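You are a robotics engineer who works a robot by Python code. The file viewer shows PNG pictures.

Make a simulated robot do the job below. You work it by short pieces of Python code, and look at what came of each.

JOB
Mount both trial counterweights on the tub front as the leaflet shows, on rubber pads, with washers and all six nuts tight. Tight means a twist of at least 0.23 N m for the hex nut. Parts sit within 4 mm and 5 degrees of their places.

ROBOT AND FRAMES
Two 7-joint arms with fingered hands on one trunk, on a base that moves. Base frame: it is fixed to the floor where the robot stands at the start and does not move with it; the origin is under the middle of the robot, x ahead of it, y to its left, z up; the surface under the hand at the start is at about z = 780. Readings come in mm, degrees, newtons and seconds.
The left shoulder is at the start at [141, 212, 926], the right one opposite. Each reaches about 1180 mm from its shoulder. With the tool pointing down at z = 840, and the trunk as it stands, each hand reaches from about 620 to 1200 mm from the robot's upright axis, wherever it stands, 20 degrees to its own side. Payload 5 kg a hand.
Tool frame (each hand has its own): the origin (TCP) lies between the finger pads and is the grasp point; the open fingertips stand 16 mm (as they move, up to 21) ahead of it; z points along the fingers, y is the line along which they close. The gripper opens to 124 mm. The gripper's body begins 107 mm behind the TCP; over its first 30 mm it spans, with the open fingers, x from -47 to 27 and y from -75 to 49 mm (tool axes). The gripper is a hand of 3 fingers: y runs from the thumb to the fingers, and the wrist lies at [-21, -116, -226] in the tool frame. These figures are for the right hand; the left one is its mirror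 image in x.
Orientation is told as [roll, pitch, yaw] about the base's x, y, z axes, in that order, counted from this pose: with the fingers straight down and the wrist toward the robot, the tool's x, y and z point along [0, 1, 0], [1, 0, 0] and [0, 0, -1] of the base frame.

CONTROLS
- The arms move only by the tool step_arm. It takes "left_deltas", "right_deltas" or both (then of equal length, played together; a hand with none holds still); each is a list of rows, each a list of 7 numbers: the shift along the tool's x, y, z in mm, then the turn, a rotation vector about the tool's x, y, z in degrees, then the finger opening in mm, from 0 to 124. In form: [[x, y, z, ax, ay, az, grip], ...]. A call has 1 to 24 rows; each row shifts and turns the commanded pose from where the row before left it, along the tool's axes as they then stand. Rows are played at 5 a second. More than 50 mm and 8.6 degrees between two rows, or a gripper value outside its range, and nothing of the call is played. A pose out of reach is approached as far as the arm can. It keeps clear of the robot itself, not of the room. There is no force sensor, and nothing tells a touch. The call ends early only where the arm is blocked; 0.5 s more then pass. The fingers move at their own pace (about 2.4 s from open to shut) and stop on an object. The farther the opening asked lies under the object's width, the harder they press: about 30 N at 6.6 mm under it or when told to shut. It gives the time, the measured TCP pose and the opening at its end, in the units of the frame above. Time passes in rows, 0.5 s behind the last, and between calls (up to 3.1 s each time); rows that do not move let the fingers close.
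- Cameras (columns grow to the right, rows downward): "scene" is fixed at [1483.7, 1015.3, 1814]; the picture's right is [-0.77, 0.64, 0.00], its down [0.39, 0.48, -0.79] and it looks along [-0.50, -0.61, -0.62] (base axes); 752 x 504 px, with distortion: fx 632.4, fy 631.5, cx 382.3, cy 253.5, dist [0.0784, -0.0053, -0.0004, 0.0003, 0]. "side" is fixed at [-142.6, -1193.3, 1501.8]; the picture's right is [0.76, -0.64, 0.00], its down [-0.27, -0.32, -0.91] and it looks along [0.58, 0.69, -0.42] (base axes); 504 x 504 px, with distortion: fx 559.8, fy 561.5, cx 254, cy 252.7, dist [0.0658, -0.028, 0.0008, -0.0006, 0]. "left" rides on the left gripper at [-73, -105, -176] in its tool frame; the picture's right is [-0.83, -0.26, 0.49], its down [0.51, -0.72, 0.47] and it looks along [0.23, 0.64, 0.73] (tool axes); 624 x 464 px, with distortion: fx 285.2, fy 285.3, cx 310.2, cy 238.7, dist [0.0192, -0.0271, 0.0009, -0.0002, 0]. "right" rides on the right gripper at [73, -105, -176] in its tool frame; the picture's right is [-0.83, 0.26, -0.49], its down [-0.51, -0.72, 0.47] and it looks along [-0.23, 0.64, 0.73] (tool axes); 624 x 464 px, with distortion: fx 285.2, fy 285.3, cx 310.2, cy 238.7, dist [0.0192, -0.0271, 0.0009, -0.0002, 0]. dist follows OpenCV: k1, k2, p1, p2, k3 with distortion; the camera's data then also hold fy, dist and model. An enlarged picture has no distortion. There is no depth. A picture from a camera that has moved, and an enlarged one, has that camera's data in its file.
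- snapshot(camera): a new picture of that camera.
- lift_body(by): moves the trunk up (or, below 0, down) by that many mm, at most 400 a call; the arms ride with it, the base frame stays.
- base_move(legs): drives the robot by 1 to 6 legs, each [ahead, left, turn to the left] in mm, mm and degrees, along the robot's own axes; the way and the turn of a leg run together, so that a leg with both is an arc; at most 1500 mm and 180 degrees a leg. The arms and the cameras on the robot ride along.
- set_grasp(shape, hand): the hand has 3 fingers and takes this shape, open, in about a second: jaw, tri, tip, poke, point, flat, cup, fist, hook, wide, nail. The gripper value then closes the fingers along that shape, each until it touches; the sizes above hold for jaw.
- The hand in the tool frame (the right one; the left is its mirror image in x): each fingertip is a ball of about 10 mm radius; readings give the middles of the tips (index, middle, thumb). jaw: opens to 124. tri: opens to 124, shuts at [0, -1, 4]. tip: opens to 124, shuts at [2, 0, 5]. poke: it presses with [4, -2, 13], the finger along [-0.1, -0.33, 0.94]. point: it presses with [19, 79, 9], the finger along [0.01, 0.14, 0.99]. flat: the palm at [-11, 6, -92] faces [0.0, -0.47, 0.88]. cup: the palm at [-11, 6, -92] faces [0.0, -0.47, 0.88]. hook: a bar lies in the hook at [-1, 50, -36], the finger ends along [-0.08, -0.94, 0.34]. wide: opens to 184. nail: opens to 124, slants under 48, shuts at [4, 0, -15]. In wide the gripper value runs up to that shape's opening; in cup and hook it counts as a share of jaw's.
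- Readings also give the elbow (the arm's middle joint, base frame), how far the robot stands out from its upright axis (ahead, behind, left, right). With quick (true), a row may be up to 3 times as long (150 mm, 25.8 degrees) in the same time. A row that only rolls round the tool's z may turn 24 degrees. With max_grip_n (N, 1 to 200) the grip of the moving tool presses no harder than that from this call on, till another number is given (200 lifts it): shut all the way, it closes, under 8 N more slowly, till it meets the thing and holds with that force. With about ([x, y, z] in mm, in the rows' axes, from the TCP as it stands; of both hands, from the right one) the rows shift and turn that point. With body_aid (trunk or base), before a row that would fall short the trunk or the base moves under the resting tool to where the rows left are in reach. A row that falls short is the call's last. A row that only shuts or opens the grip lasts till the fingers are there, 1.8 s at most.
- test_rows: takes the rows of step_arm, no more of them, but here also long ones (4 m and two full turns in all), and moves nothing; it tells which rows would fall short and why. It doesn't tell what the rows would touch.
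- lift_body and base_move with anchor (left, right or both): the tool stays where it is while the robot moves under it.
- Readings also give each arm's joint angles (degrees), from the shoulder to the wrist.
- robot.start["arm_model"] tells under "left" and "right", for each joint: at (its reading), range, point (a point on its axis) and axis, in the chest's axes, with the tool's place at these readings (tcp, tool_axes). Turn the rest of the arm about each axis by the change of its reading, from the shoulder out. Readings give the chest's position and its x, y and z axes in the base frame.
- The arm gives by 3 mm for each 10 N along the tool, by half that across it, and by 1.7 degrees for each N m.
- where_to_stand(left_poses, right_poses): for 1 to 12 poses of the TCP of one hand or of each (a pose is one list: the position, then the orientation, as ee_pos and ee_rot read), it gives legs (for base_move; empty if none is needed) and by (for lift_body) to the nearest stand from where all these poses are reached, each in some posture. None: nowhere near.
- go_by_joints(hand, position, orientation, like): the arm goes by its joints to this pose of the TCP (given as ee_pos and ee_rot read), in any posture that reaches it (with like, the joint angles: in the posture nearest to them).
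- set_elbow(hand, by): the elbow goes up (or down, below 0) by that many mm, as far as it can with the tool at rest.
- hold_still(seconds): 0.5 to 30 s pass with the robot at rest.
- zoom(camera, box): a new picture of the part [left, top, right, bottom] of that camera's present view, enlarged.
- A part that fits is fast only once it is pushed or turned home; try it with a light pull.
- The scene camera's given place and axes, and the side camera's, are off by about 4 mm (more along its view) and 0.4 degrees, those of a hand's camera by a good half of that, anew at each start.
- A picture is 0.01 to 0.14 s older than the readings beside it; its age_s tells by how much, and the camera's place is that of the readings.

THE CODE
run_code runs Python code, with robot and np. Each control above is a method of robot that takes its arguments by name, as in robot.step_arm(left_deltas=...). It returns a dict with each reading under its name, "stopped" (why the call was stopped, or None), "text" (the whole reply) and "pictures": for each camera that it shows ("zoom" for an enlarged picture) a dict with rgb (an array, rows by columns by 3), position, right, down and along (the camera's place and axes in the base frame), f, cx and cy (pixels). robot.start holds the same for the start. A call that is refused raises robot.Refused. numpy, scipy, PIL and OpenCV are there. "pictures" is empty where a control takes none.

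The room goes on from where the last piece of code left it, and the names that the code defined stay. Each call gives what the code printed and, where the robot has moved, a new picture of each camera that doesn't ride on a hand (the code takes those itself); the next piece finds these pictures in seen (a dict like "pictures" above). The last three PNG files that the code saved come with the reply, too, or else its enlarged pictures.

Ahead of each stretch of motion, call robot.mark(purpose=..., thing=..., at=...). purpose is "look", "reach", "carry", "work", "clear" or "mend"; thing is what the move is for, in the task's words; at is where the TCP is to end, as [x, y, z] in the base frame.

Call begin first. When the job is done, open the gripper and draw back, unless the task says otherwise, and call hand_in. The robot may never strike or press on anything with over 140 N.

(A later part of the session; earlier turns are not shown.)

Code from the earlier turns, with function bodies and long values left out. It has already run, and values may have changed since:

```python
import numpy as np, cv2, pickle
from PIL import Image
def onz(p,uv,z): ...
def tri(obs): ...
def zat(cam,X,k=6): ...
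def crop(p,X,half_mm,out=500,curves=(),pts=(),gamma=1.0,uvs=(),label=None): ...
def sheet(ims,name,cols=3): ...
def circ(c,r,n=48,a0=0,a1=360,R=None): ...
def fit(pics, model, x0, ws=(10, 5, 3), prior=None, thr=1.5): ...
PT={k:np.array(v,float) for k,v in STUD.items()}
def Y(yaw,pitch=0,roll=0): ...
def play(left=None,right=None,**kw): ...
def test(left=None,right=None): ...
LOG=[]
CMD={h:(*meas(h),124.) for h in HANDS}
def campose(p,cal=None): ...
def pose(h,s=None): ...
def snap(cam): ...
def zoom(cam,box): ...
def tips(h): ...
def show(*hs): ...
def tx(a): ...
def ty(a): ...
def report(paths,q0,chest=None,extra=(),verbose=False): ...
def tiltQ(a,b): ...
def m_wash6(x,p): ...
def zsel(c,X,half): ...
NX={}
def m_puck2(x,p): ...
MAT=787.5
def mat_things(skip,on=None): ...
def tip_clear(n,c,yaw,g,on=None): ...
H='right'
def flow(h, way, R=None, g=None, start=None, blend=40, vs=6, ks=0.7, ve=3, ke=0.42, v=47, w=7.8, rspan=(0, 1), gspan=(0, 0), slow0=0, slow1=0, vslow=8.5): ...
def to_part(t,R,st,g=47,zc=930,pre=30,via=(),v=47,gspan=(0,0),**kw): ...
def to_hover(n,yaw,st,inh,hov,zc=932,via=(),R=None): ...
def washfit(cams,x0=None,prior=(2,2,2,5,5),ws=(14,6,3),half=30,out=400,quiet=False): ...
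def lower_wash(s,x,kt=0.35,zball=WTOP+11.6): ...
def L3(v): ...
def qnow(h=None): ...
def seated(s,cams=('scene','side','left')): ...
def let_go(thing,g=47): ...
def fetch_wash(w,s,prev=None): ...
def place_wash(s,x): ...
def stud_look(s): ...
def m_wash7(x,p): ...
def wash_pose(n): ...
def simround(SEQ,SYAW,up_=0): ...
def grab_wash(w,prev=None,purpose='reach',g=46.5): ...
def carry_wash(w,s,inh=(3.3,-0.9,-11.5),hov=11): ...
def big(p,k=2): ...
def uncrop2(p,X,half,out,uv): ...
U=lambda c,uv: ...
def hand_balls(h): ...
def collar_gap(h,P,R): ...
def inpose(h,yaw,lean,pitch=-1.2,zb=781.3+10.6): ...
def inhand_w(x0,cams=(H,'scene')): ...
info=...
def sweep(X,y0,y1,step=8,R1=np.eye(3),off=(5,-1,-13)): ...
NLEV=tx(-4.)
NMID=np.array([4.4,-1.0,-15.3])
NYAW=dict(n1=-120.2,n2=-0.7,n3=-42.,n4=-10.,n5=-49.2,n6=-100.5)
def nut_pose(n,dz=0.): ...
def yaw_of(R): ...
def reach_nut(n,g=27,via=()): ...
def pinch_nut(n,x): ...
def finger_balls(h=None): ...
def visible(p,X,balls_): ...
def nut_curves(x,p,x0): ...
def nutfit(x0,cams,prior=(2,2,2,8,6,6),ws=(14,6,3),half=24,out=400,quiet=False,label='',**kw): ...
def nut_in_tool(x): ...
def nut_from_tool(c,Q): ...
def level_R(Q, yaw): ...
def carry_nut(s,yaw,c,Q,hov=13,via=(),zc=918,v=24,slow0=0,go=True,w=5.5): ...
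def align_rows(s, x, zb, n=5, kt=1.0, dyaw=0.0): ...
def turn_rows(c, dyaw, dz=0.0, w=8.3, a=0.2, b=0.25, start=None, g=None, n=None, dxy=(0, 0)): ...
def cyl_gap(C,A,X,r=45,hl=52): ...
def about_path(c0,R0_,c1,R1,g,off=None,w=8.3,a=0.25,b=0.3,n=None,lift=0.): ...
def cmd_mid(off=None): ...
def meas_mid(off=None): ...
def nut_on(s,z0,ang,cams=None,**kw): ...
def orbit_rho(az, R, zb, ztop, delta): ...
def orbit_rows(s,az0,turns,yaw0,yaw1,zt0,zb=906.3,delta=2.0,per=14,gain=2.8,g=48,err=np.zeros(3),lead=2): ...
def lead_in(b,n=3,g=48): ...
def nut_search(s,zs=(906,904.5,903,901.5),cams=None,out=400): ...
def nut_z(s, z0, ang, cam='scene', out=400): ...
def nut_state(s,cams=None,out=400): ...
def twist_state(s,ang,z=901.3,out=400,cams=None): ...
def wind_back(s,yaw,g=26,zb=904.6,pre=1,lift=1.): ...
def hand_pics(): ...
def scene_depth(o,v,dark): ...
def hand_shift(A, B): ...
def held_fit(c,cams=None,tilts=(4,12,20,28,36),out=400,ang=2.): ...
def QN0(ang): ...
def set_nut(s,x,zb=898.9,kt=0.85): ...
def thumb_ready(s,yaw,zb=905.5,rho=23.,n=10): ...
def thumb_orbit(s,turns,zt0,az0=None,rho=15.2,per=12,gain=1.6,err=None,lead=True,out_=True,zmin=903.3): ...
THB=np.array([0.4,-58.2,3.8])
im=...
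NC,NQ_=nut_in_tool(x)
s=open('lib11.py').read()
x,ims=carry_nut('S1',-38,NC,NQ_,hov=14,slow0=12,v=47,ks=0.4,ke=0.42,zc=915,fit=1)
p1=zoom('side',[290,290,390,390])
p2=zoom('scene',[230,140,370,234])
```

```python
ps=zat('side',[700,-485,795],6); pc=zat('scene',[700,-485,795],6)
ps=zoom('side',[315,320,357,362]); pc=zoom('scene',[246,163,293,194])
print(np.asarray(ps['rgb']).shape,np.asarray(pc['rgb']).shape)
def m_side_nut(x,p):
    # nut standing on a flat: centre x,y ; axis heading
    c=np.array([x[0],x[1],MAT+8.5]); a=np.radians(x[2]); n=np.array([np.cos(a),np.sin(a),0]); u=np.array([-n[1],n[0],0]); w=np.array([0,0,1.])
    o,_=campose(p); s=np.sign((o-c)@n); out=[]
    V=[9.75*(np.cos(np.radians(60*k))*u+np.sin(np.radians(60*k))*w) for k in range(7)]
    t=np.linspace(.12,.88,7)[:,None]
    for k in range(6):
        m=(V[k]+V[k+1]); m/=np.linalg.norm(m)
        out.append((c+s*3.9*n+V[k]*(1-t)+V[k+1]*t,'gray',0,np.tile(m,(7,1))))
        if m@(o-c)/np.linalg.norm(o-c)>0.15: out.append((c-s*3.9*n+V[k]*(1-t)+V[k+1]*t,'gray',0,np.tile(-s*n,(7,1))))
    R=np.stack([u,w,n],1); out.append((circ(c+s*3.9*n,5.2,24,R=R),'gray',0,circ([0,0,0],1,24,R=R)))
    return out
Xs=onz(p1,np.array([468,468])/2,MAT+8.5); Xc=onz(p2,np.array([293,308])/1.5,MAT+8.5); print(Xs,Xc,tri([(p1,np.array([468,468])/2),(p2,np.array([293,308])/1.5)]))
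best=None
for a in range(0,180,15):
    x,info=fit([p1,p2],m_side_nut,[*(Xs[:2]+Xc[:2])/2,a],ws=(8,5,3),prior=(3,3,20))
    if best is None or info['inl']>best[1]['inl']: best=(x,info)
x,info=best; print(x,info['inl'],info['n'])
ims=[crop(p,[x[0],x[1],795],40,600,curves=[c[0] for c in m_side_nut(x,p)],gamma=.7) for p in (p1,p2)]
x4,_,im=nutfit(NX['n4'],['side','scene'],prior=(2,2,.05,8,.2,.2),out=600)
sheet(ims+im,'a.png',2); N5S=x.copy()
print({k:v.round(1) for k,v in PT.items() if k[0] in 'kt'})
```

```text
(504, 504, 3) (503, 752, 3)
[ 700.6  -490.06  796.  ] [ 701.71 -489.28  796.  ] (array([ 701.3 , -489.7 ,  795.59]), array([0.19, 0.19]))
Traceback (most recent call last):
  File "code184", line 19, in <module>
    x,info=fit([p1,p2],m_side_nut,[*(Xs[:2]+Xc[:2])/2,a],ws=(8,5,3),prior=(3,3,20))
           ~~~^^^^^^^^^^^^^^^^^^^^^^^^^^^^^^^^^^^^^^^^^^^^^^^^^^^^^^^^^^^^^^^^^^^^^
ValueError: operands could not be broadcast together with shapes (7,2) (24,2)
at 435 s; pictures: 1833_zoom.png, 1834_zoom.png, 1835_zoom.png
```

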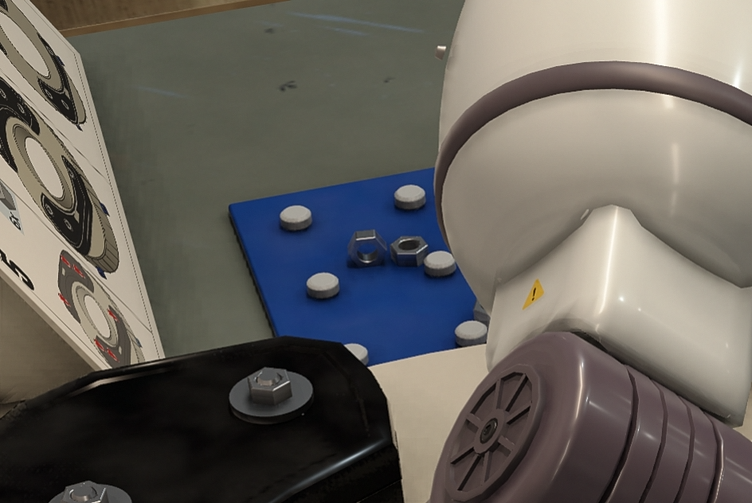

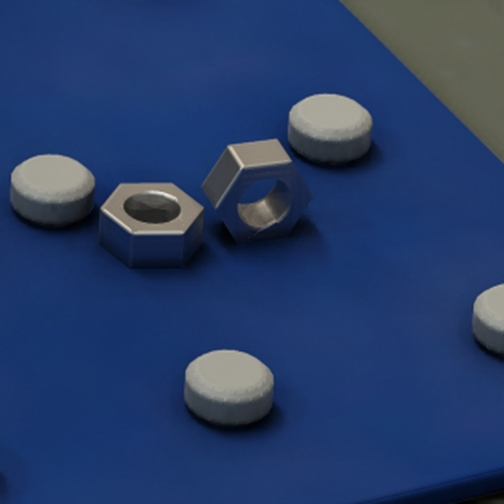

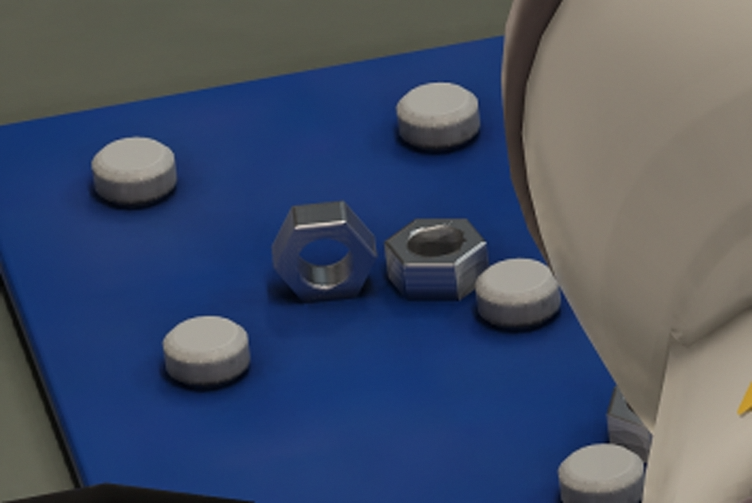

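```python
def m_side_nut(x,p,a0):
    c=np.array([x[0],x[1],MAT+8.5]); a=np.radians(x[2]); n=np.array([np.cos(a),np.sin(a),0]); u=np.array([-n[1],n[0],0]); w=np.array([0,0,1.])
    n0=np.array([np.cos(np.radians(a0)),np.sin(np.radians(a0)),0]); u0=np.array([-n0[1],n0[0],0])
    o,_=campose(p); v=o-[701,-490,796]; v/=np.linalg.norm(v); s=np.sign(v@n0); out=[]
    V=[9.75*(np.cos(np.radians(60*k))*u+np.sin(np.radians(60*k))*w) for k in range(7)]
    t=np.linspace(.12,.88,7)[:,None]
    for k in range(6):
        m=(V[k]+V[k+1]); m/=np.linalg.norm(m); m0=np.cos(np.radians(60*k+30))*u0+np.sin(np.radians(60*k+30))*w
        out.append((c+s*3.9*n+V[k]*(1-t)+V[k+1]*t,'gray',0,np.tile(m,(7,1))))
        if m0@v>0.15: out.append((c-s*3.9*n+V[k]*(1-t)+V[k+1]*t,'gray',0,np.tile(-s*n,(7,1))))
    R=np.stack([u,w,n],1); out.append((circ(c+s*3.9*n,5.2,24,R=R),'gray',0,circ([0,0,0],1,24,R=R)))
    return out
best=None
for a in range(40,100,10):
    x,info=fit([ps,pc],lambda x,p:m_side_nut(x,p,a),[701.3,-489.7,a],ws=(12,8,5,3),prior=(3,3,20))
    if best is None or info['inl']>best[1]['inl']: best=(x,info,a)
x,info,a=best; print(x,info['inl'],info['n'])
ims=[crop(p,[x[0],x[1],795],24,600,curves=[c[0] for c in m_side_nut(x,p,a)],gamma=.7) for p in (ps,pc)]
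x4,_,im=nutfit(NX['n4'],['side','scene'],prior=(2,2,.05,8,.2,.2),out=600)
sheet(ims+im,'a.png',2); N5S=x.copy()
PED=[onz(p1,np.array(uv)/2,795.5) for uv in [(385,255),(160,302),(529,401),(296,452),(687,561),(444,616),(56,502),(194,673)]]
print(np.round(PED,1))
```

```text
[ 702.15 -488.75   60.19] 87 143
nut [ 683.41 -478.93  795.21   -9.59   -0.25   -0.08] in tool [-700.34   24.41   92.71] ang-yaw 28.6 196 238
[[ 755.5 -414.1  795.5]
 [ 699.1 -394.3  795.5]
 [ 732.8 -479.8  795.5]
 [ 676.5 -459.9  795.5]
 [ 710.  -545.6  795.5]
 [ 653.8 -525.3  795.5]
 [ 621.  -439.3  795.5]
 [ 597.7 -505.1  795.5]]
at 435 s; pictures: a.png
```

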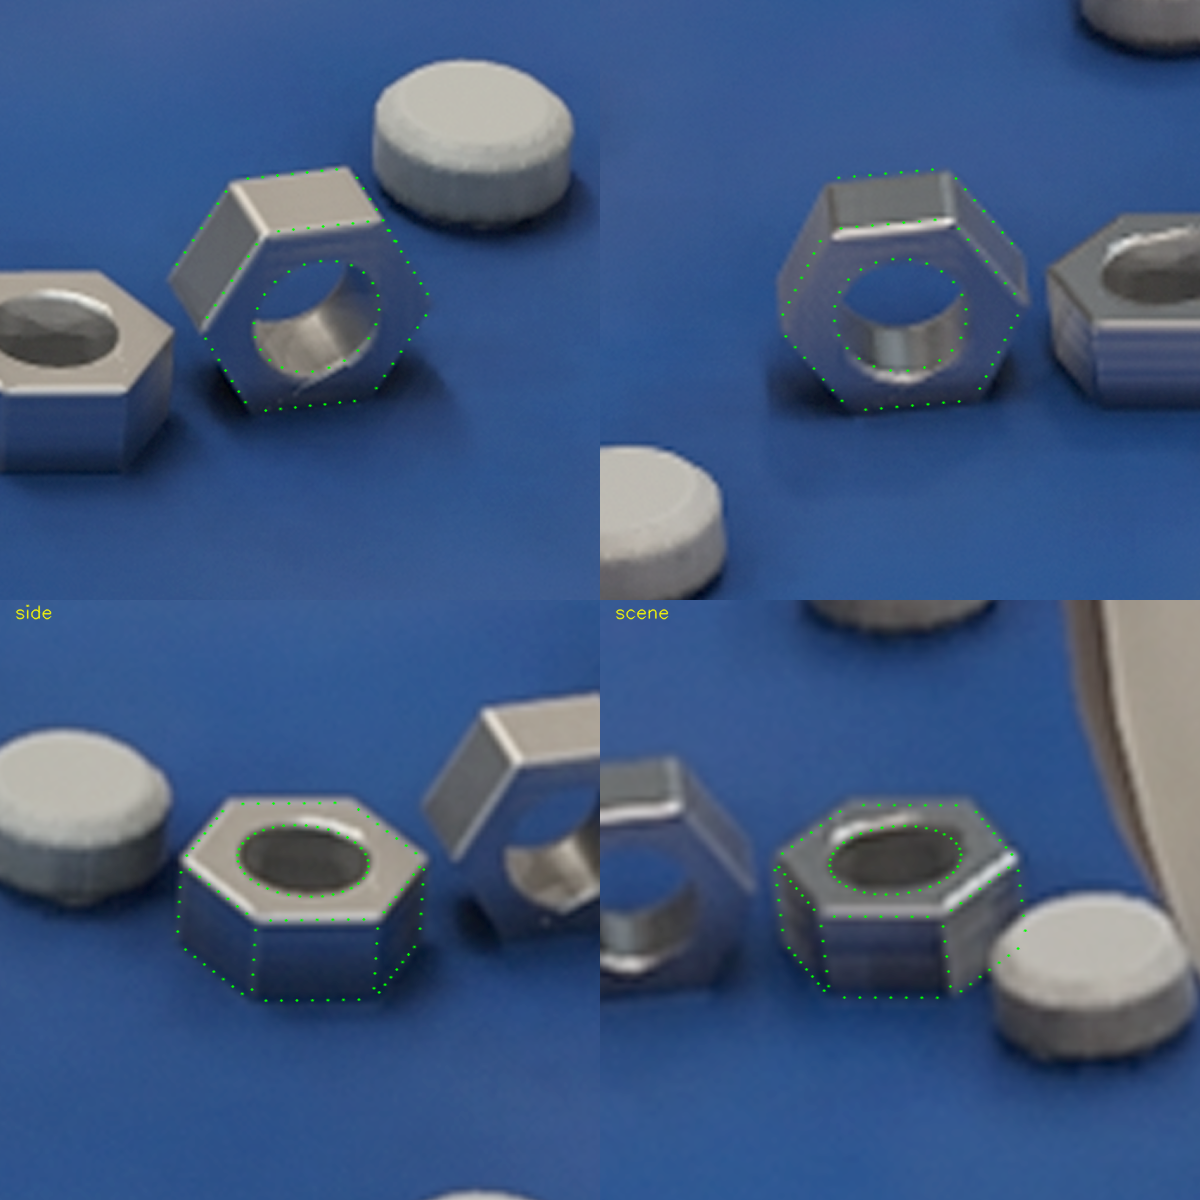

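```python
d=np.array([np.cos(np.radians(-120)),np.sin(np.radians(-120)),0]); c0=np.array([N5S[0],N5S[1],MAT+19])
R=Y(-122.5)@NLEV; t=c0+3.5*d-R@NMID
a=to_part(t,R,CMD[H],g=27,zc=925,gspan=(0.1,0.5),via=[[860,-250,925]]); print(len(a),report({H:a},{H:qnow()}),test(right=a))
b=[(t+d*s,R,27) for s in (3,7,11,14.5,17)]
for yaw in (-38,-60,-75,-90):
    Qh=ty(-20)@tx(1.)@QN0(2); Rr=level_R(Qh,yaw); tt=PT['S1']+[0,0,14]-Rr@np.array([5,-2,-7.4])
    cc=flow(H,[[t[0],t[1],918],[1000,-160,918],tt],Rr,start=b[-1])
    print(yaw,report({H:a+b+cc},{H:qnow()}))
```

```text
23  | right margin 11 (j6) room 55 dq 4.8 err 0.0 end [115, 63, -113, 84, 59, -90, 132] every row is in reach
right fingertips at the last pose, as now bent (base frame): [[699.0, -499.0, 806.0], [690.0, -478.0, 860.0], [705.0, -483.0, 808.0]]
-38  | right margin 11 (j6) room 55 dq 4.8 err 0.0 end [117, 26, -104, 91, 47, -60, 108]
-60  | right margin 11 (j6) room 55 dq 4.8 err 0.0 end [118, 20, -104, 89, 46, -77, 128]
-75  | right margin 11 (j6) room 55 dq 4.8 err 0.0 end [117, 16, -104, 85, 50, -87, 139]
-90  | right margin 11 (j6) room 55 dq 4.8 err 0.0 end [117, 11, -103, 79, 54, -96, 148]
at 435 s; pictures: scene, side
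```

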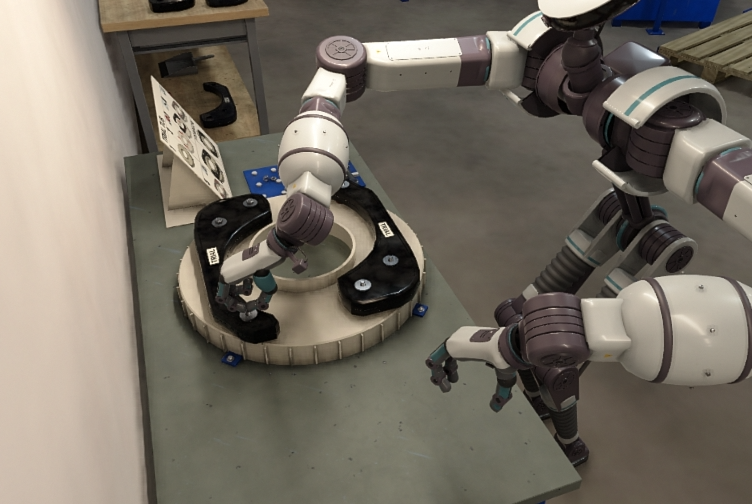

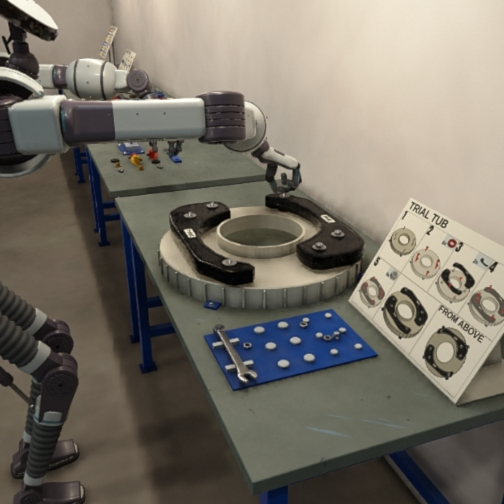

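```python
robot.mark(purpose='mend',thing='hex nut',at=L3(b[-1][0]))
play(right=a); show(H)
T=tips(H); print('thumb s',(T[2]-c0)@d,'lat',np.cross(d,T[2]-c0)[2],'z',T[2][2]-MAT)
e=pose(H)[0]-CMD[H][0]
b=[(t+d*s-e*[0.8,0.8,0.8]*min(1,s/7),R,27) for s in (3,7,11,14.5,17)]
play(right=b); show(H); T=tips(H); print('thumb s',(T[2]-c0)@d,'lat',np.cross(d,T[2]-c0)[2],'z',T[2][2]-MAT)
X=c0+13*d; X[2]=795.5
sheet([crop(zsel(c,X,45),X,40,500,gamma=.7,pts=[X]) for c in (H,'scene','side')],'a.png')
```

```text
right p [ 695.9 -492.2  791.9] rpy [  -0.1   -3.9 -122.7] dp [ 0.35 -1.02  0.63] dr [ 0.17  0.03 -0.23] g 25.8 tips [[4.1, 22.6, -13.6], [-11.9, -4.4, -57.1], [1.8, -23.7, -15.8]] q [113, 63, -112, 84, 58, -91, 132] elb [350.0, -350.0, 1198.0]
stop 168 t 440.1 chest [300.7, 323.6, 1241.1] base [247.1, 342.0, -18.9]
thumb s -18.521510009126967 lat -0.6709753094324373 z 18.59236145584464
right p [ 687.8 -503.7  790.9] rpy [  -0.    -3.9 -122.7] dp [0.98 1.4  0.05] dr [ 0.13 -0.06 -0.2 ] g 25.8 tips [[4.1, 22.6, -13.6], [-11.9, -4.4, -57.1], [1.8, -23.7, -15.8]] q [115, 64, -114, 83, 59, -89, 131] elb [343.0, -349.0, 1202.0]
stop 169 t 441.5 chest [301.1, 325.4, 1238.1] base [247.2, 342.0, -18.9]
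thumb s -4.491373701846738 lat -2.0162935853968054 z 17.526856137986442
at 442 s; pictures: scene, side, a.png
```

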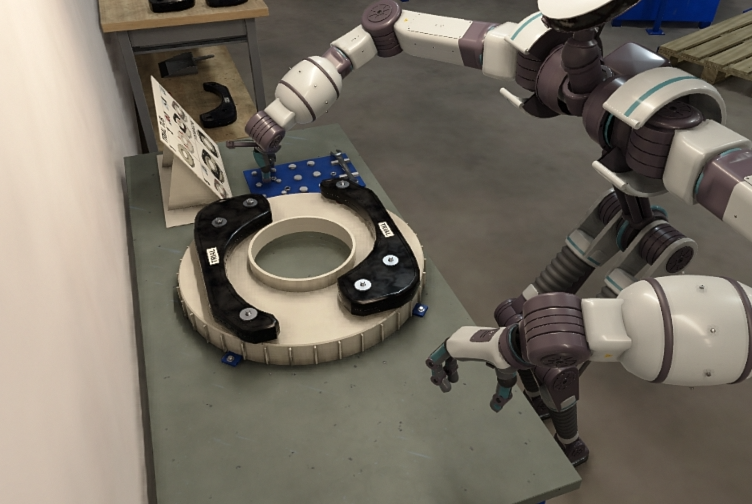

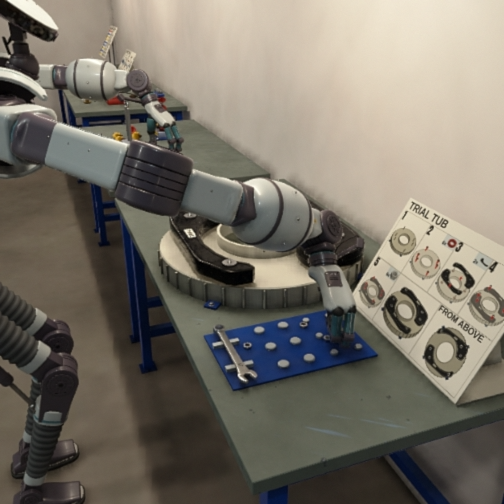

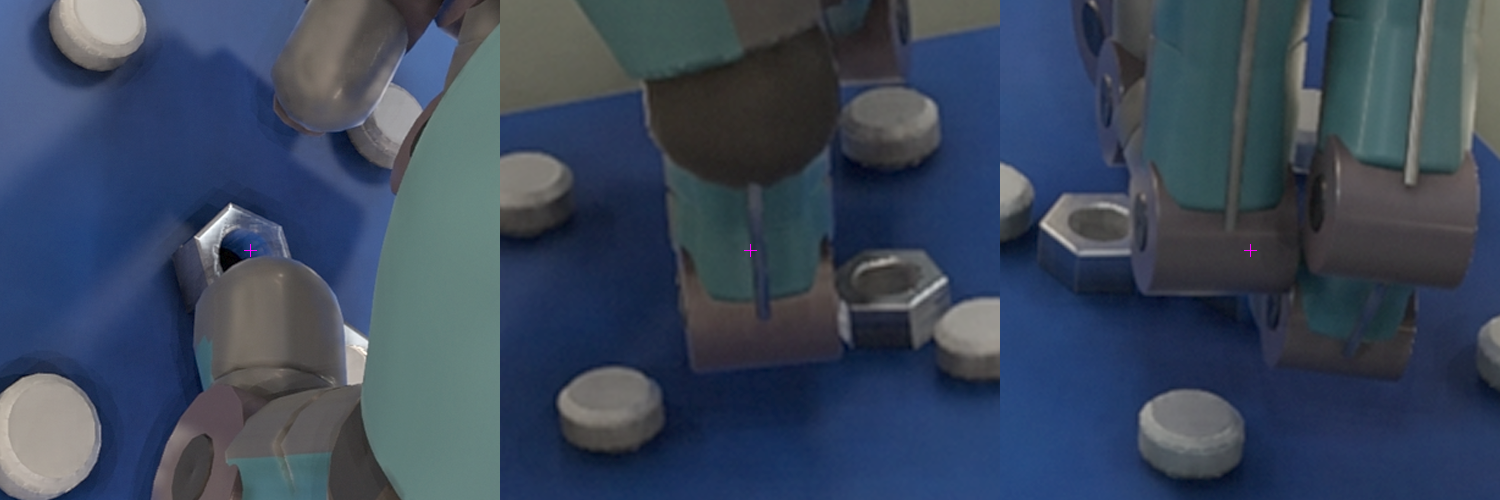

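```python
x,inh,ims=nutfit([X[0]+1,X[1],795.5,0,0,0],[H],prior=(3,3,.05,15,.2,.2),ws=(20,14,8,5,3),out=600)
sheet(ims,'a.png'); print((x[:3]-c0)@d)
```

```text
nut [ 696.47 -498.59  795.5     2.22    0.      0.02] in tool [ 4.56 -8.64 -5.24] ang-yaw 4.9 60 64
11.356689711118648
at 442 s; pictures: a.png
```

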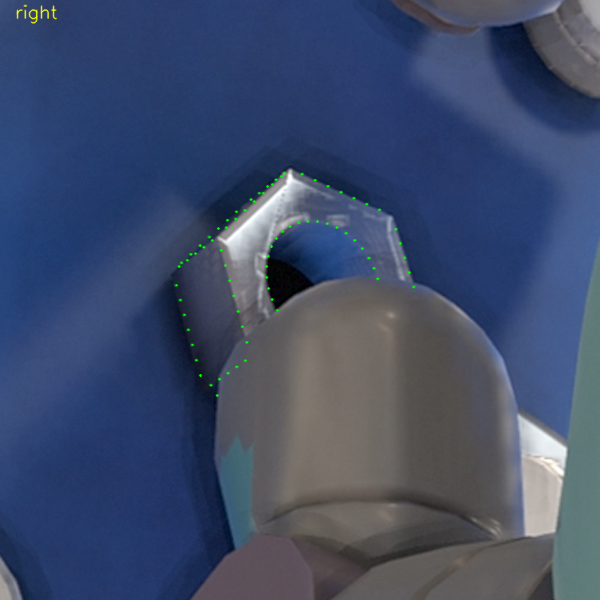

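```python
NX['n7']=x.copy(); NYAW['n7']=-118.5
t,R=nut_pose('n7',2.5); p,R0_,g=CMD[H]; e=(pose(H)[0]-p)*0.5; t=t-e
robot.mark(purpose='reach',thing='hex nut',at=L3(t-[0,0,2]))
play(right=[(p+(t-p)*np.array([f,f,k]),R,27) for f,k in ((.35,0),(.75,.15),(1,.6),(1,1))]); show(H)
x,inh,ims=nutfit(NX['n7'],[H],prior=(2,2,.05,5,.2,.2))
x,inh,im=pinch_nut('n7',x); sheet(ims+im,'a.png',4)
```

```text
right p [ 692.7 -498.4  785.2] rpy [  -0.1   -3.8 -121.2] dp [1.58 0.37 0.09] dr [ 0.19 -0.   -0.18] g 25.8 tips [[4.1, 22.6, -13.6], [-11.9, -4.4, -57.1], [1.8, -23.7, -15.8]] q [115, 63, -114, 84, 58, -89, 131] elb [344.0, -353.0, 1199.0]
stop 170 t 442.8 chest [301.1, 325.3, 1238.1] base [247.1, 342.0, -18.9]
nut [ 697.14 -499.23  795.5     1.99   -0.      0.07] in tool [  4.19  -0.89 -10.42] ang-yaw 3.2 95 101
correct [-0.41 -0.26 -2.56]
right p [ 691.3 -499.9  783. ] rpy [  -0.    -3.9 -121.2] dp [ 0.56 -0.86  0.53] dr [ 0.11 -0.03 -0.18] g 11.0 tips [[5.3, 13.5, -14.1], [-12.4, -4.4, -67.5], [3.4, -17.9, -16.8]] q [115, 63, -114, 84, 58, -88, 131] elb [344.0, -349.0, 1200.0]
stop 171 t 445.1 chest [301.1, 325.4, 1238.1] base [247.1, 342.0, -18.9]
nut [ 694.94 -501.42  793.11    5.82   -1.94    1.79] in tool [  3.9    0.09 -10.08] ang-yaw 7.0 46 55
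at 445 s; pictures: scene, side, a.png
```

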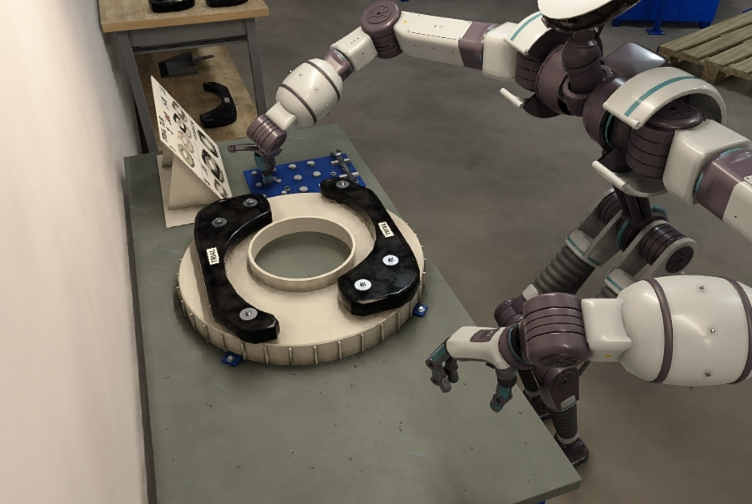

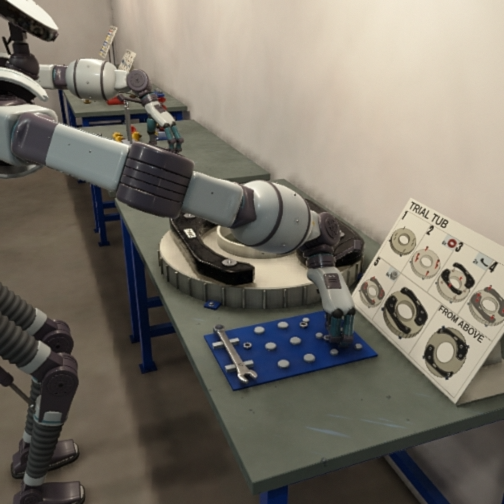

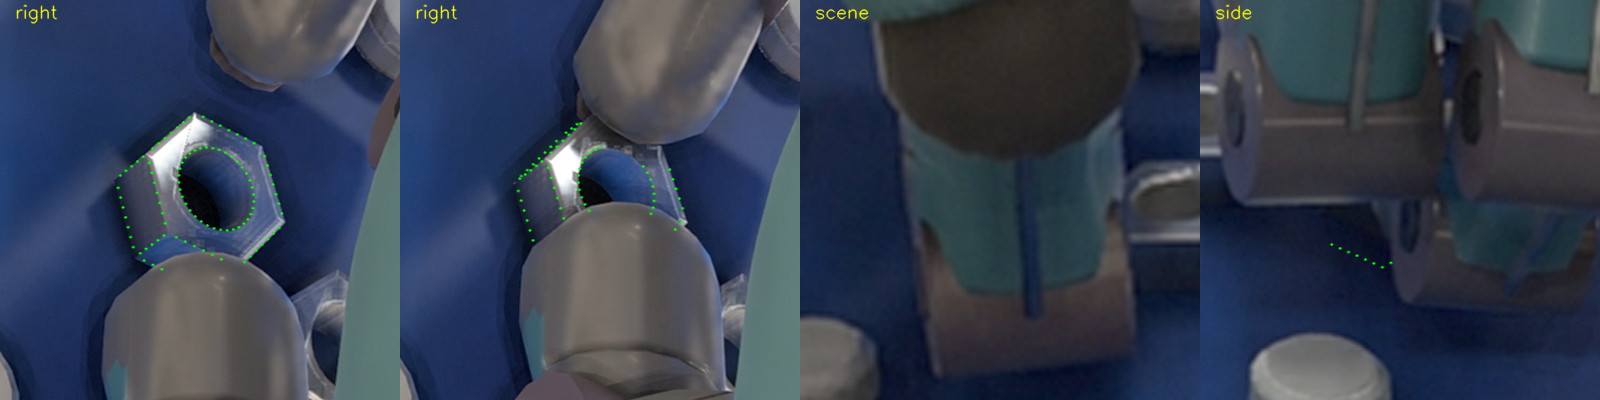

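```python
NC=np.array([5,-2,-7.4]); Qh=ty(-20)@tx(1.)@QN0(2)
kw=dict(hov=14,slow0=16,v=47,w=7.6,ks=0.45,ke=0.42,via=[[985,-135,918]])
b,_=carry_nut('S1',-55,NC,Qh,go=False,**kw)
print(np.round([np.linalg.norm(b[i+1][0]-b[i][0]) for i in range(len(b)-1)]))
print([round(l.get('right_grip_width',0),1) for l in LOG[-45:]])
```

```text
carry 26  | right margin 16 (j6) room 56 dq 3.5 err 0.0 end [118, 22, -104, 90, 46, -73, 124]
[ 8. 10. 15. 23. 36. 43. 46. 46. 46. 46. 46. 46. 46. 46. 46. 46. 46. 46. 44. 33. 23. 15. 10.  6.  4.]
[48.9, 47.9, 46.3, 47.3, 48.4, 47.5, 48.5, 30.9, 8.4, 7.7, 7.7, 7.7, 7.5, 32.4, 26.8, 8.4, 9.1, 8.7, 31.2, 27.4, 110.2, 26.5, 25.1, 5.8, 5.4, 39.2, 118.4, 27.8, 9.3, 8.2, 8.2, 92.2, 88.9, 87.0, 91.2, 91.1, 91.4, 27.6, 11.9, 0.0, 0.0, 25.8, 25.8, 25.8, 11.0]
at 445 s; pictures: scene, side
```

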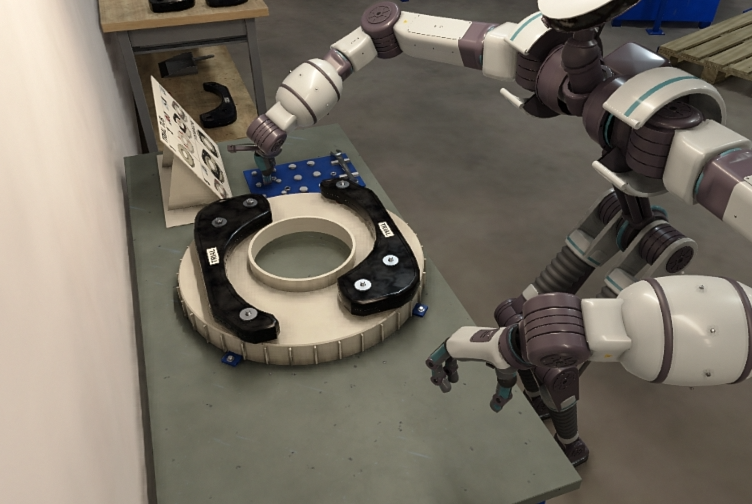

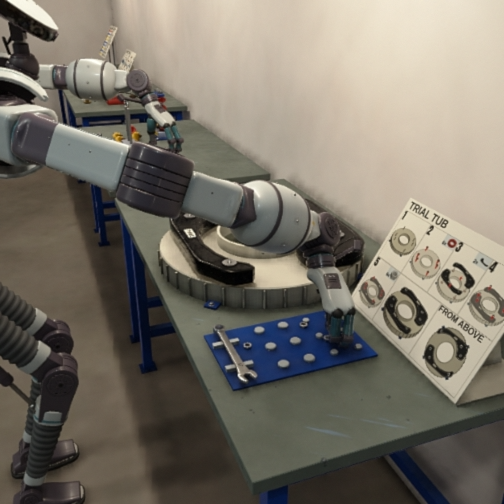

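```python
for l in LOG[-40:]:
    if l.get('right_grip_width',99)<13: print(l['t'],l['right_grip_width'],l['right_fingertips'],l['right_ee_pos'])
p,R,g=CMD[H]
robot.mark(purpose='carry',thing='hex nut',at=L3(PT['S1']+[0,0,-3]))
play(right=[(p+[0,0,z],R,0) for z in (5,13,21)]); show(H)
x,ims=held_fit(np.array([4.5,-1.5,-9.]),cams=[H,'side'],tilts=(0,8,16,24)); sheet(ims,'a.png')
```

```text
354.9 8.4 [[7.7, 12.9, -13.7], [-12.7, -4.1, -69.1], [2.7, -18.5, -15.7]] [878.2, -266.0, 889.6]
358.2 7.7 [[7.7, 12.9, -13.7], [-12.2, -3.9, -71.3], [3.0, -16.8, -16.5]] [871.6, -273.4, 888.6]
359.3 7.7 [[7.7, 12.9, -13.7], [-12.2, -3.9, -71.3], [3.4, -18.8, -17.2]] [869.5, -273.0, 887.9]
360.4 7.7 [[7.7, 12.9, -13.7], [-12.2, -3.9, -71.3], [3.4, -18.8, -17.2]] [867.1, -270.6, 888.7]
361.5 7.5 [[7.7, 12.9, -13.7], [-12.2, -3.9, -71.3], [3.2, -18.5, -16.1]] [866.1, -267.7, 888.7]
368.6 8.4 [[5.9, 13.0, -13.9], [-11.3, -4.9, -64.5], [0.4, -18.4, -16.0]] [876.2, -268.6, 889.8]
369.8 9.1 [[5.9, 13.0, -13.9], [-11.4, -1.7, -70.4], [1.3, -17.3, -15.7]] [872.8, -272.6, 888.8]
371.0 8.7 [[6.1, 12.5, -15.6], [-11.4, -1.7, -70.4], [1.2, -18.4, -16.1]] [869.2, -273.5, 889.5]
380.4 5.8 [[3.8, 5.9, 3.5], [-12.9, -3.5, -71.6], [-0.6, -6.8, 1.5]] [874.2, -269.8, 911.3]
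381.6 5.4 [[4.2, 7.3, 3.0], [-13.2, -3.0, -70.3], [-1.4, -8.1, 1.1]] [874.6, -269.9, 911.5]
389.8 9.3 [[5.5, 13.2, -13.7], [-13.4, -4.4, -64.4], [3.2, -19.4, -17.8]] [724.0, -411.9, 784.2]
395.1 8.2 [[5.5, 13.2, -13.7], [-13.8, -4.2, -67.6], [2.9, -19.4, -15.8]] [977.3, -243.7, 908.7]
396.5 8.2 [[5.5, 13.2, -13.7], [-13.8, -4.2, -67.6], [2.9, -19.4, -15.8]] [977.2, -243.4, 898.2]
428.9 11.9 [[6.2, 13.6, -13.9], [-12.7, -4.8, -67.7], [2.7, -18.9, -17.0]] [708.3, -547.6, 784.3]
434.2 0.0 [[7.7, 6.3, -14.9], [-11.8, -2.9, -69.5], [3.6, -10.2, -16.6]] [1084.1, 83.4, 914.8]
435.2 0.0 [[7.7, 6.3, -14.9], [-11.8, -2.9, -69.5], [3.6, -10.2, -16.6]] [1088.7, 91.5, 897.8]
445.1 11.0 [[5.3, 13.5, -14.1], [-12.4, -4.4, -67.5], [3.4, -17.9, -16.8]] [690.9, -500.3, 783.0]
right p [ 691.2 -498.7  803.2] rpy [  -0.1   -3.9 -121.2] dp [ 0.47  0.36 -0.32] dr [ 0.14 -0.   -0.21] g 10.5 tips [[5.3, 13.5, -14.1], [-11.6, -4.1, -68.3], [3.4, -17.9, -16.8]] q [116, 64, -113, 85, 58, -90, 130] elb [338.0, -353.0, 1208.0]
stop 172 t 446.1 chest [301.1, 325.3, 1238.1] base [247.1, 342.0, -18.9]
nut [ 696.85 -499.23  814.05 -114.39   -1.36    5.21] in tool [  5.11  -1.73 -11.  ] roll in hand 3.7 pitch 0.0 score 56 0.88
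at 446 s; pictures: scene, side, a.png
```

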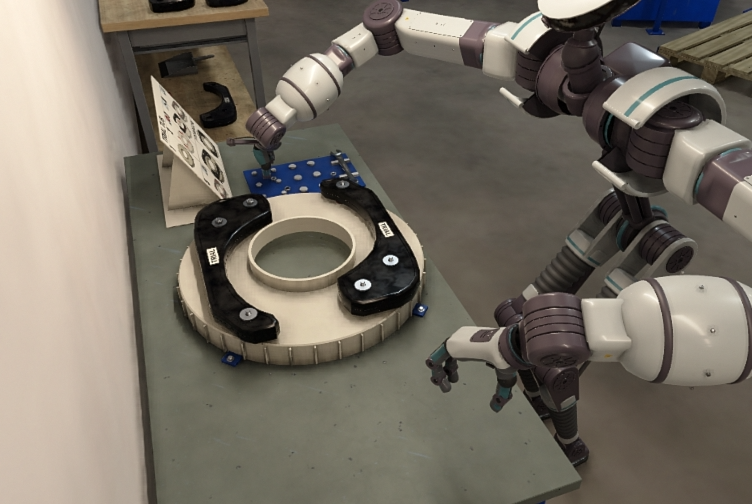

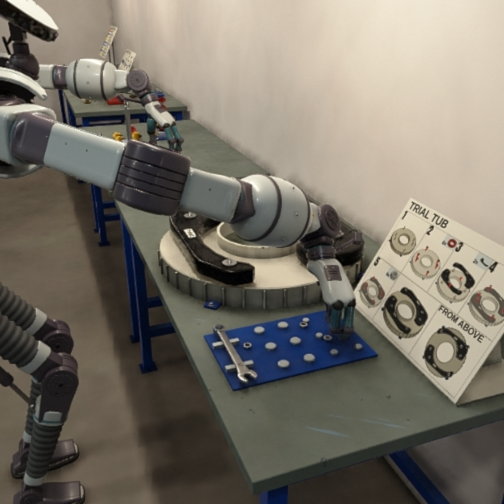

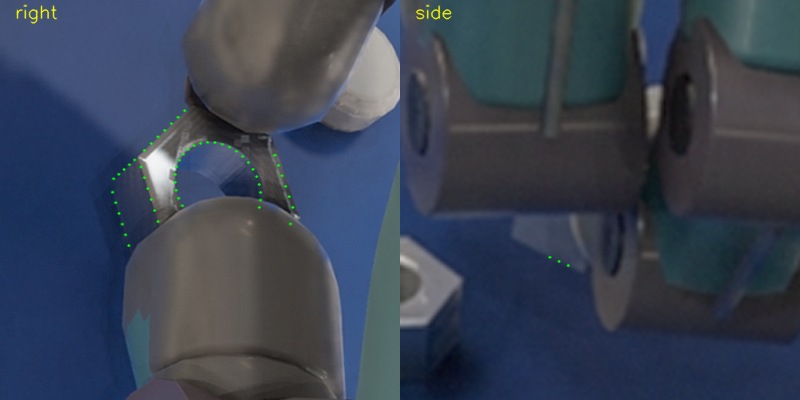

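```python
NC=np.array([5,-2,-8.6]); Qh=ty(-12)@tx(1.)@QN0(2)
kw=dict(hov=14.5,slow0=0,v=44,w=7.6,ks=0.42,ke=0.42,via=[[985,-135,918]])
b,_=carry_nut('S1',-55,NC,Qh,go=False,**kw)
print(np.round([np.linalg.norm(b[i+1][0]-b[i][0]) for i in range(len(b)-1)]))
x,ims=carry_nut('S1',-55,NC,Qh,**kw); sheet(ims,'a.png',4)
```

```text
carry 26  | right margin 14 (j6) room 75 dq 3.4 err 0.0 end [119, 19, -104, 86, 51, -78, 117]
[ 9. 14. 21. 31. 40. 43. 43. 43. 43. 43. 43. 43. 43. 43. 43. 43. 43. 43. 42. 32. 23. 15. 10.  6.  4.]
carry 26  | right margin 14 (j6) room 75 dq 3.4 err 0.0 end [119, 19, -104, 86, 51, -78, 117]
right p [1088.7   93.4  908.3] rpy [ 11.8  -1.  -55.3] dp [1.94 0.11 0.68] dr [-0.12  0.17 -0.18] g 8.5 tips [[4.8, 14.3, -13.2], [-12.2, -2.7, -68.6], [4.3, -18.5, -16.2]] q [119, 18, -104, 86, 51, -79, 116] elb [651.0, -143.0, 1224.0]
stop 174 t 452.0 chest [301.5, 325.2, 1236.4] base [247.2, 342.0, -18.9]
nut [1091.4    97.35  918.12  -52.1    -5.38    3.27] in tool [ 6.32 -1.53 -8.73] roll in hand 17.5 pitch -1.6 score 221 0.74
to stud (lower face) [-2.83  0.28 -7.62]
at 452 s; pictures: scene, side, a.png
```

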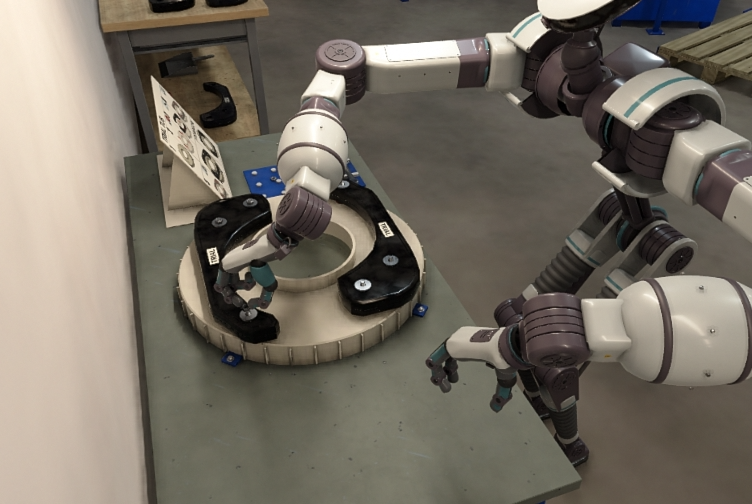

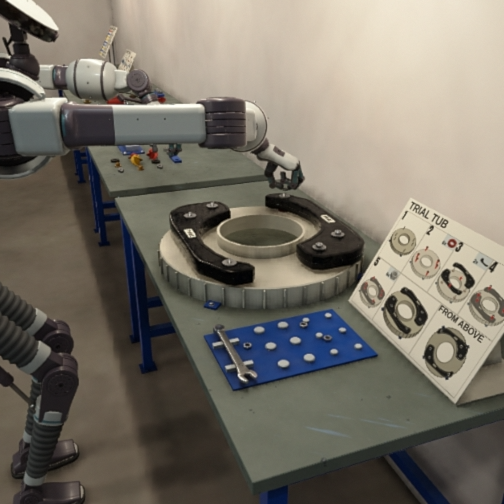

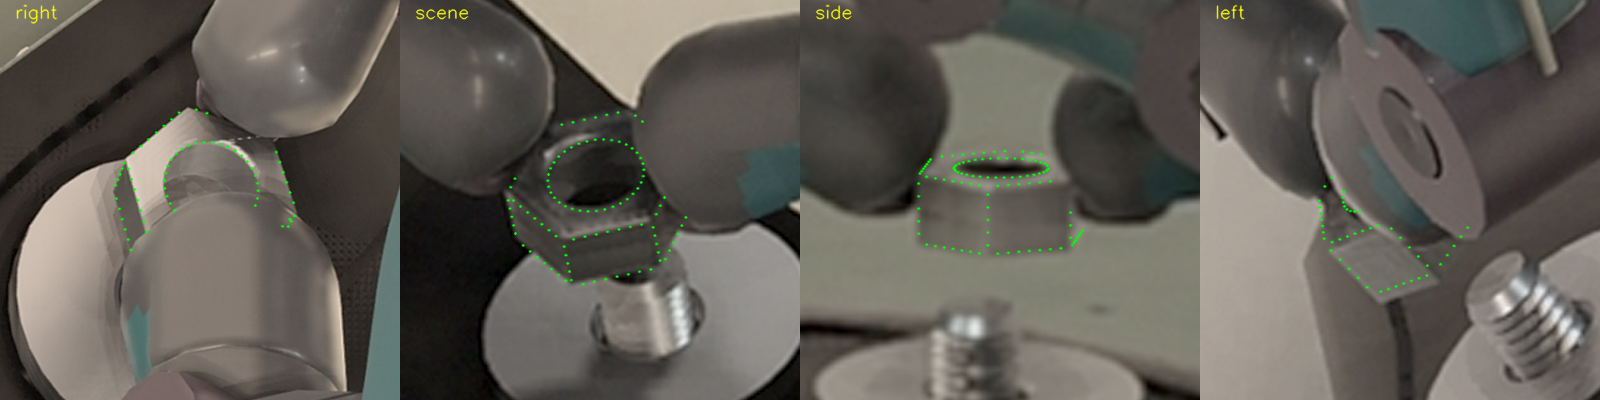

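```python
x,ims=set_nut('S1',x); sheet(ims,'a.png',4)
```

```text
right p [1085.8   92.5  897.8] rpy [ 16.8   1.  -55.3] dp [ 1.68 -1.36  1.89] dr [-0.19  0.   -0.21] g 8.4 tips [[5.9, 13.6, -13.9], [-12.5, -3.1, -68.5], [3.2, -18.0, -16.6]] q [117, 21, -103, 88, 49, -75, 120] elb [639.0, -162.0, 1212.0]
stop 175 t 453.7 chest [301.0, 324.6, 1239.8] base [247.1, 342.0, -18.9]
nut [1088.41   96.64  906.69  -61.99   -1.91   -0.09] in tool [ 6.89 -2.1  -7.17] ang-yaw -6.4 204 332
to stud [-0.29  0.24 -4.15]
at 454 s; pictures: scene, side, a.png
```

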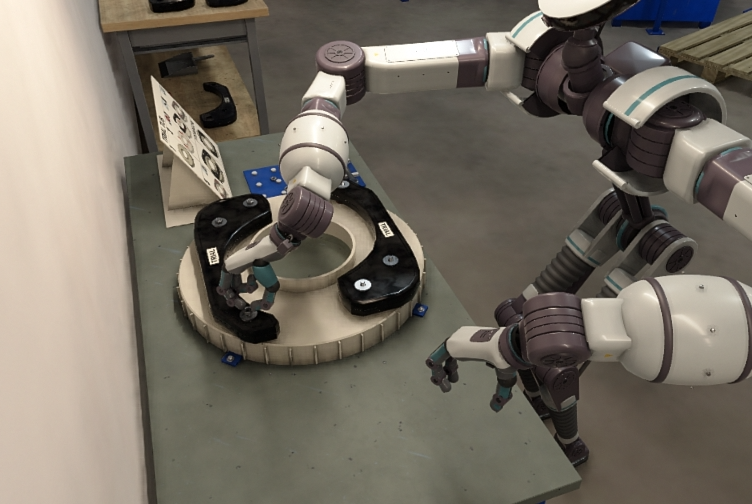

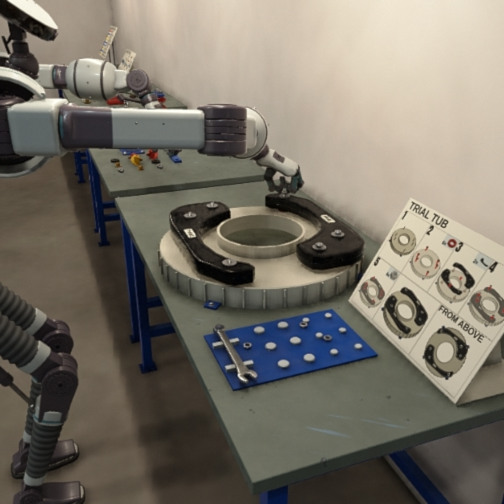

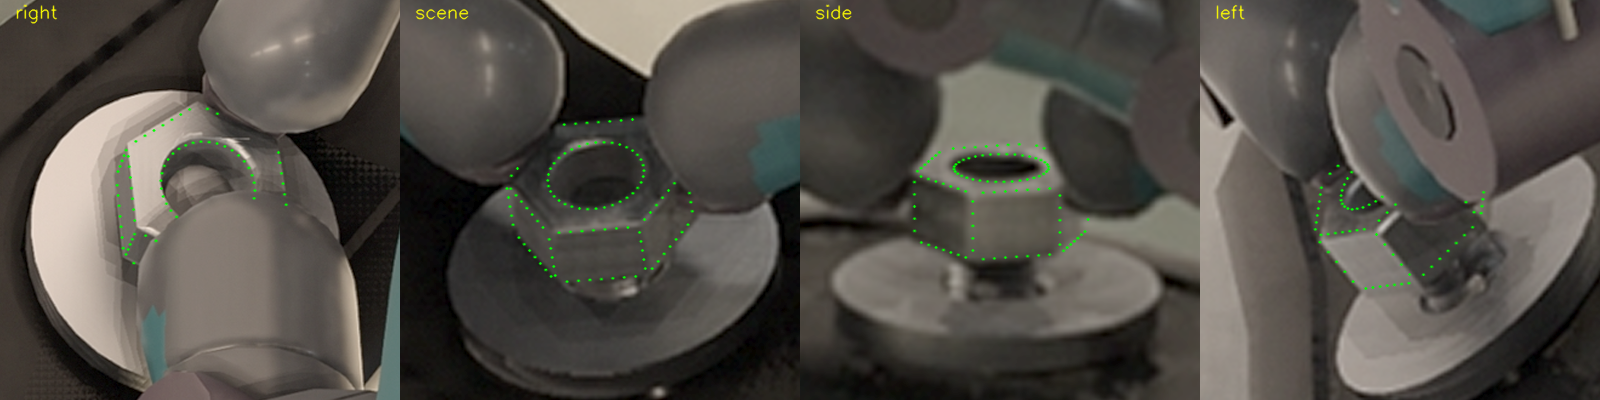

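```python
print(THB)
a=thumb_ready('S1',-50); print(report({H:a},{H:qnow()}),test(right=a))
robot.mark(purpose='work',thing='hex nut',at=L3(a[-1][0]))
play(right=a); show(H); T=tips(H); print('thumb',T[2]-PT['S1'],'index',T[0])
x,ims=nut_on('S1',906.7,x[3]); sheet(ims,'a.png',4)
```

```text
[  0.  -55.8   3.7]
 | right margin 33 (j6) room 144 dq 3.4 err 0.0 end [121, 13, -108, 78, 53, -81, 104] every row is in reach
right fingertips at the last pose, as now bent (base frame): [[1121.0, 68.0, 930.0], [1093.0, 73.0, 982.0], [1098.0, 90.0, 929.0]]
right p [1109.3   73.4  914.1] rpy [  0.3  -5.8 -50.3] dp [1.7  0.11 0.38] dr [ 0.3  -0.11 -0.28] g 89.8 tips [[0.1, 55.0, 4.4], [-12.4, -3.7, -56.9], [0.1, -56.2, 3.5]] q [121, 13, -107, 77, 53, -81, 104] elb [669.0, -106.0, 1243.0]
stop 176 t 458.0 chest [301.4, 324.3, 1239.4] base [247.1, 342.0, -18.9]
thumb [-14.23  19.29   2.32] index [1144.6    30.99  915.28]
nut [1088.43   97.47  906.61  -62.66   -2.14    0.64] in tool [ -0.66 -32.46   4.17] ang-yaw -12.4 238 358
at 458 s; pictures: scene, side, a.png
```

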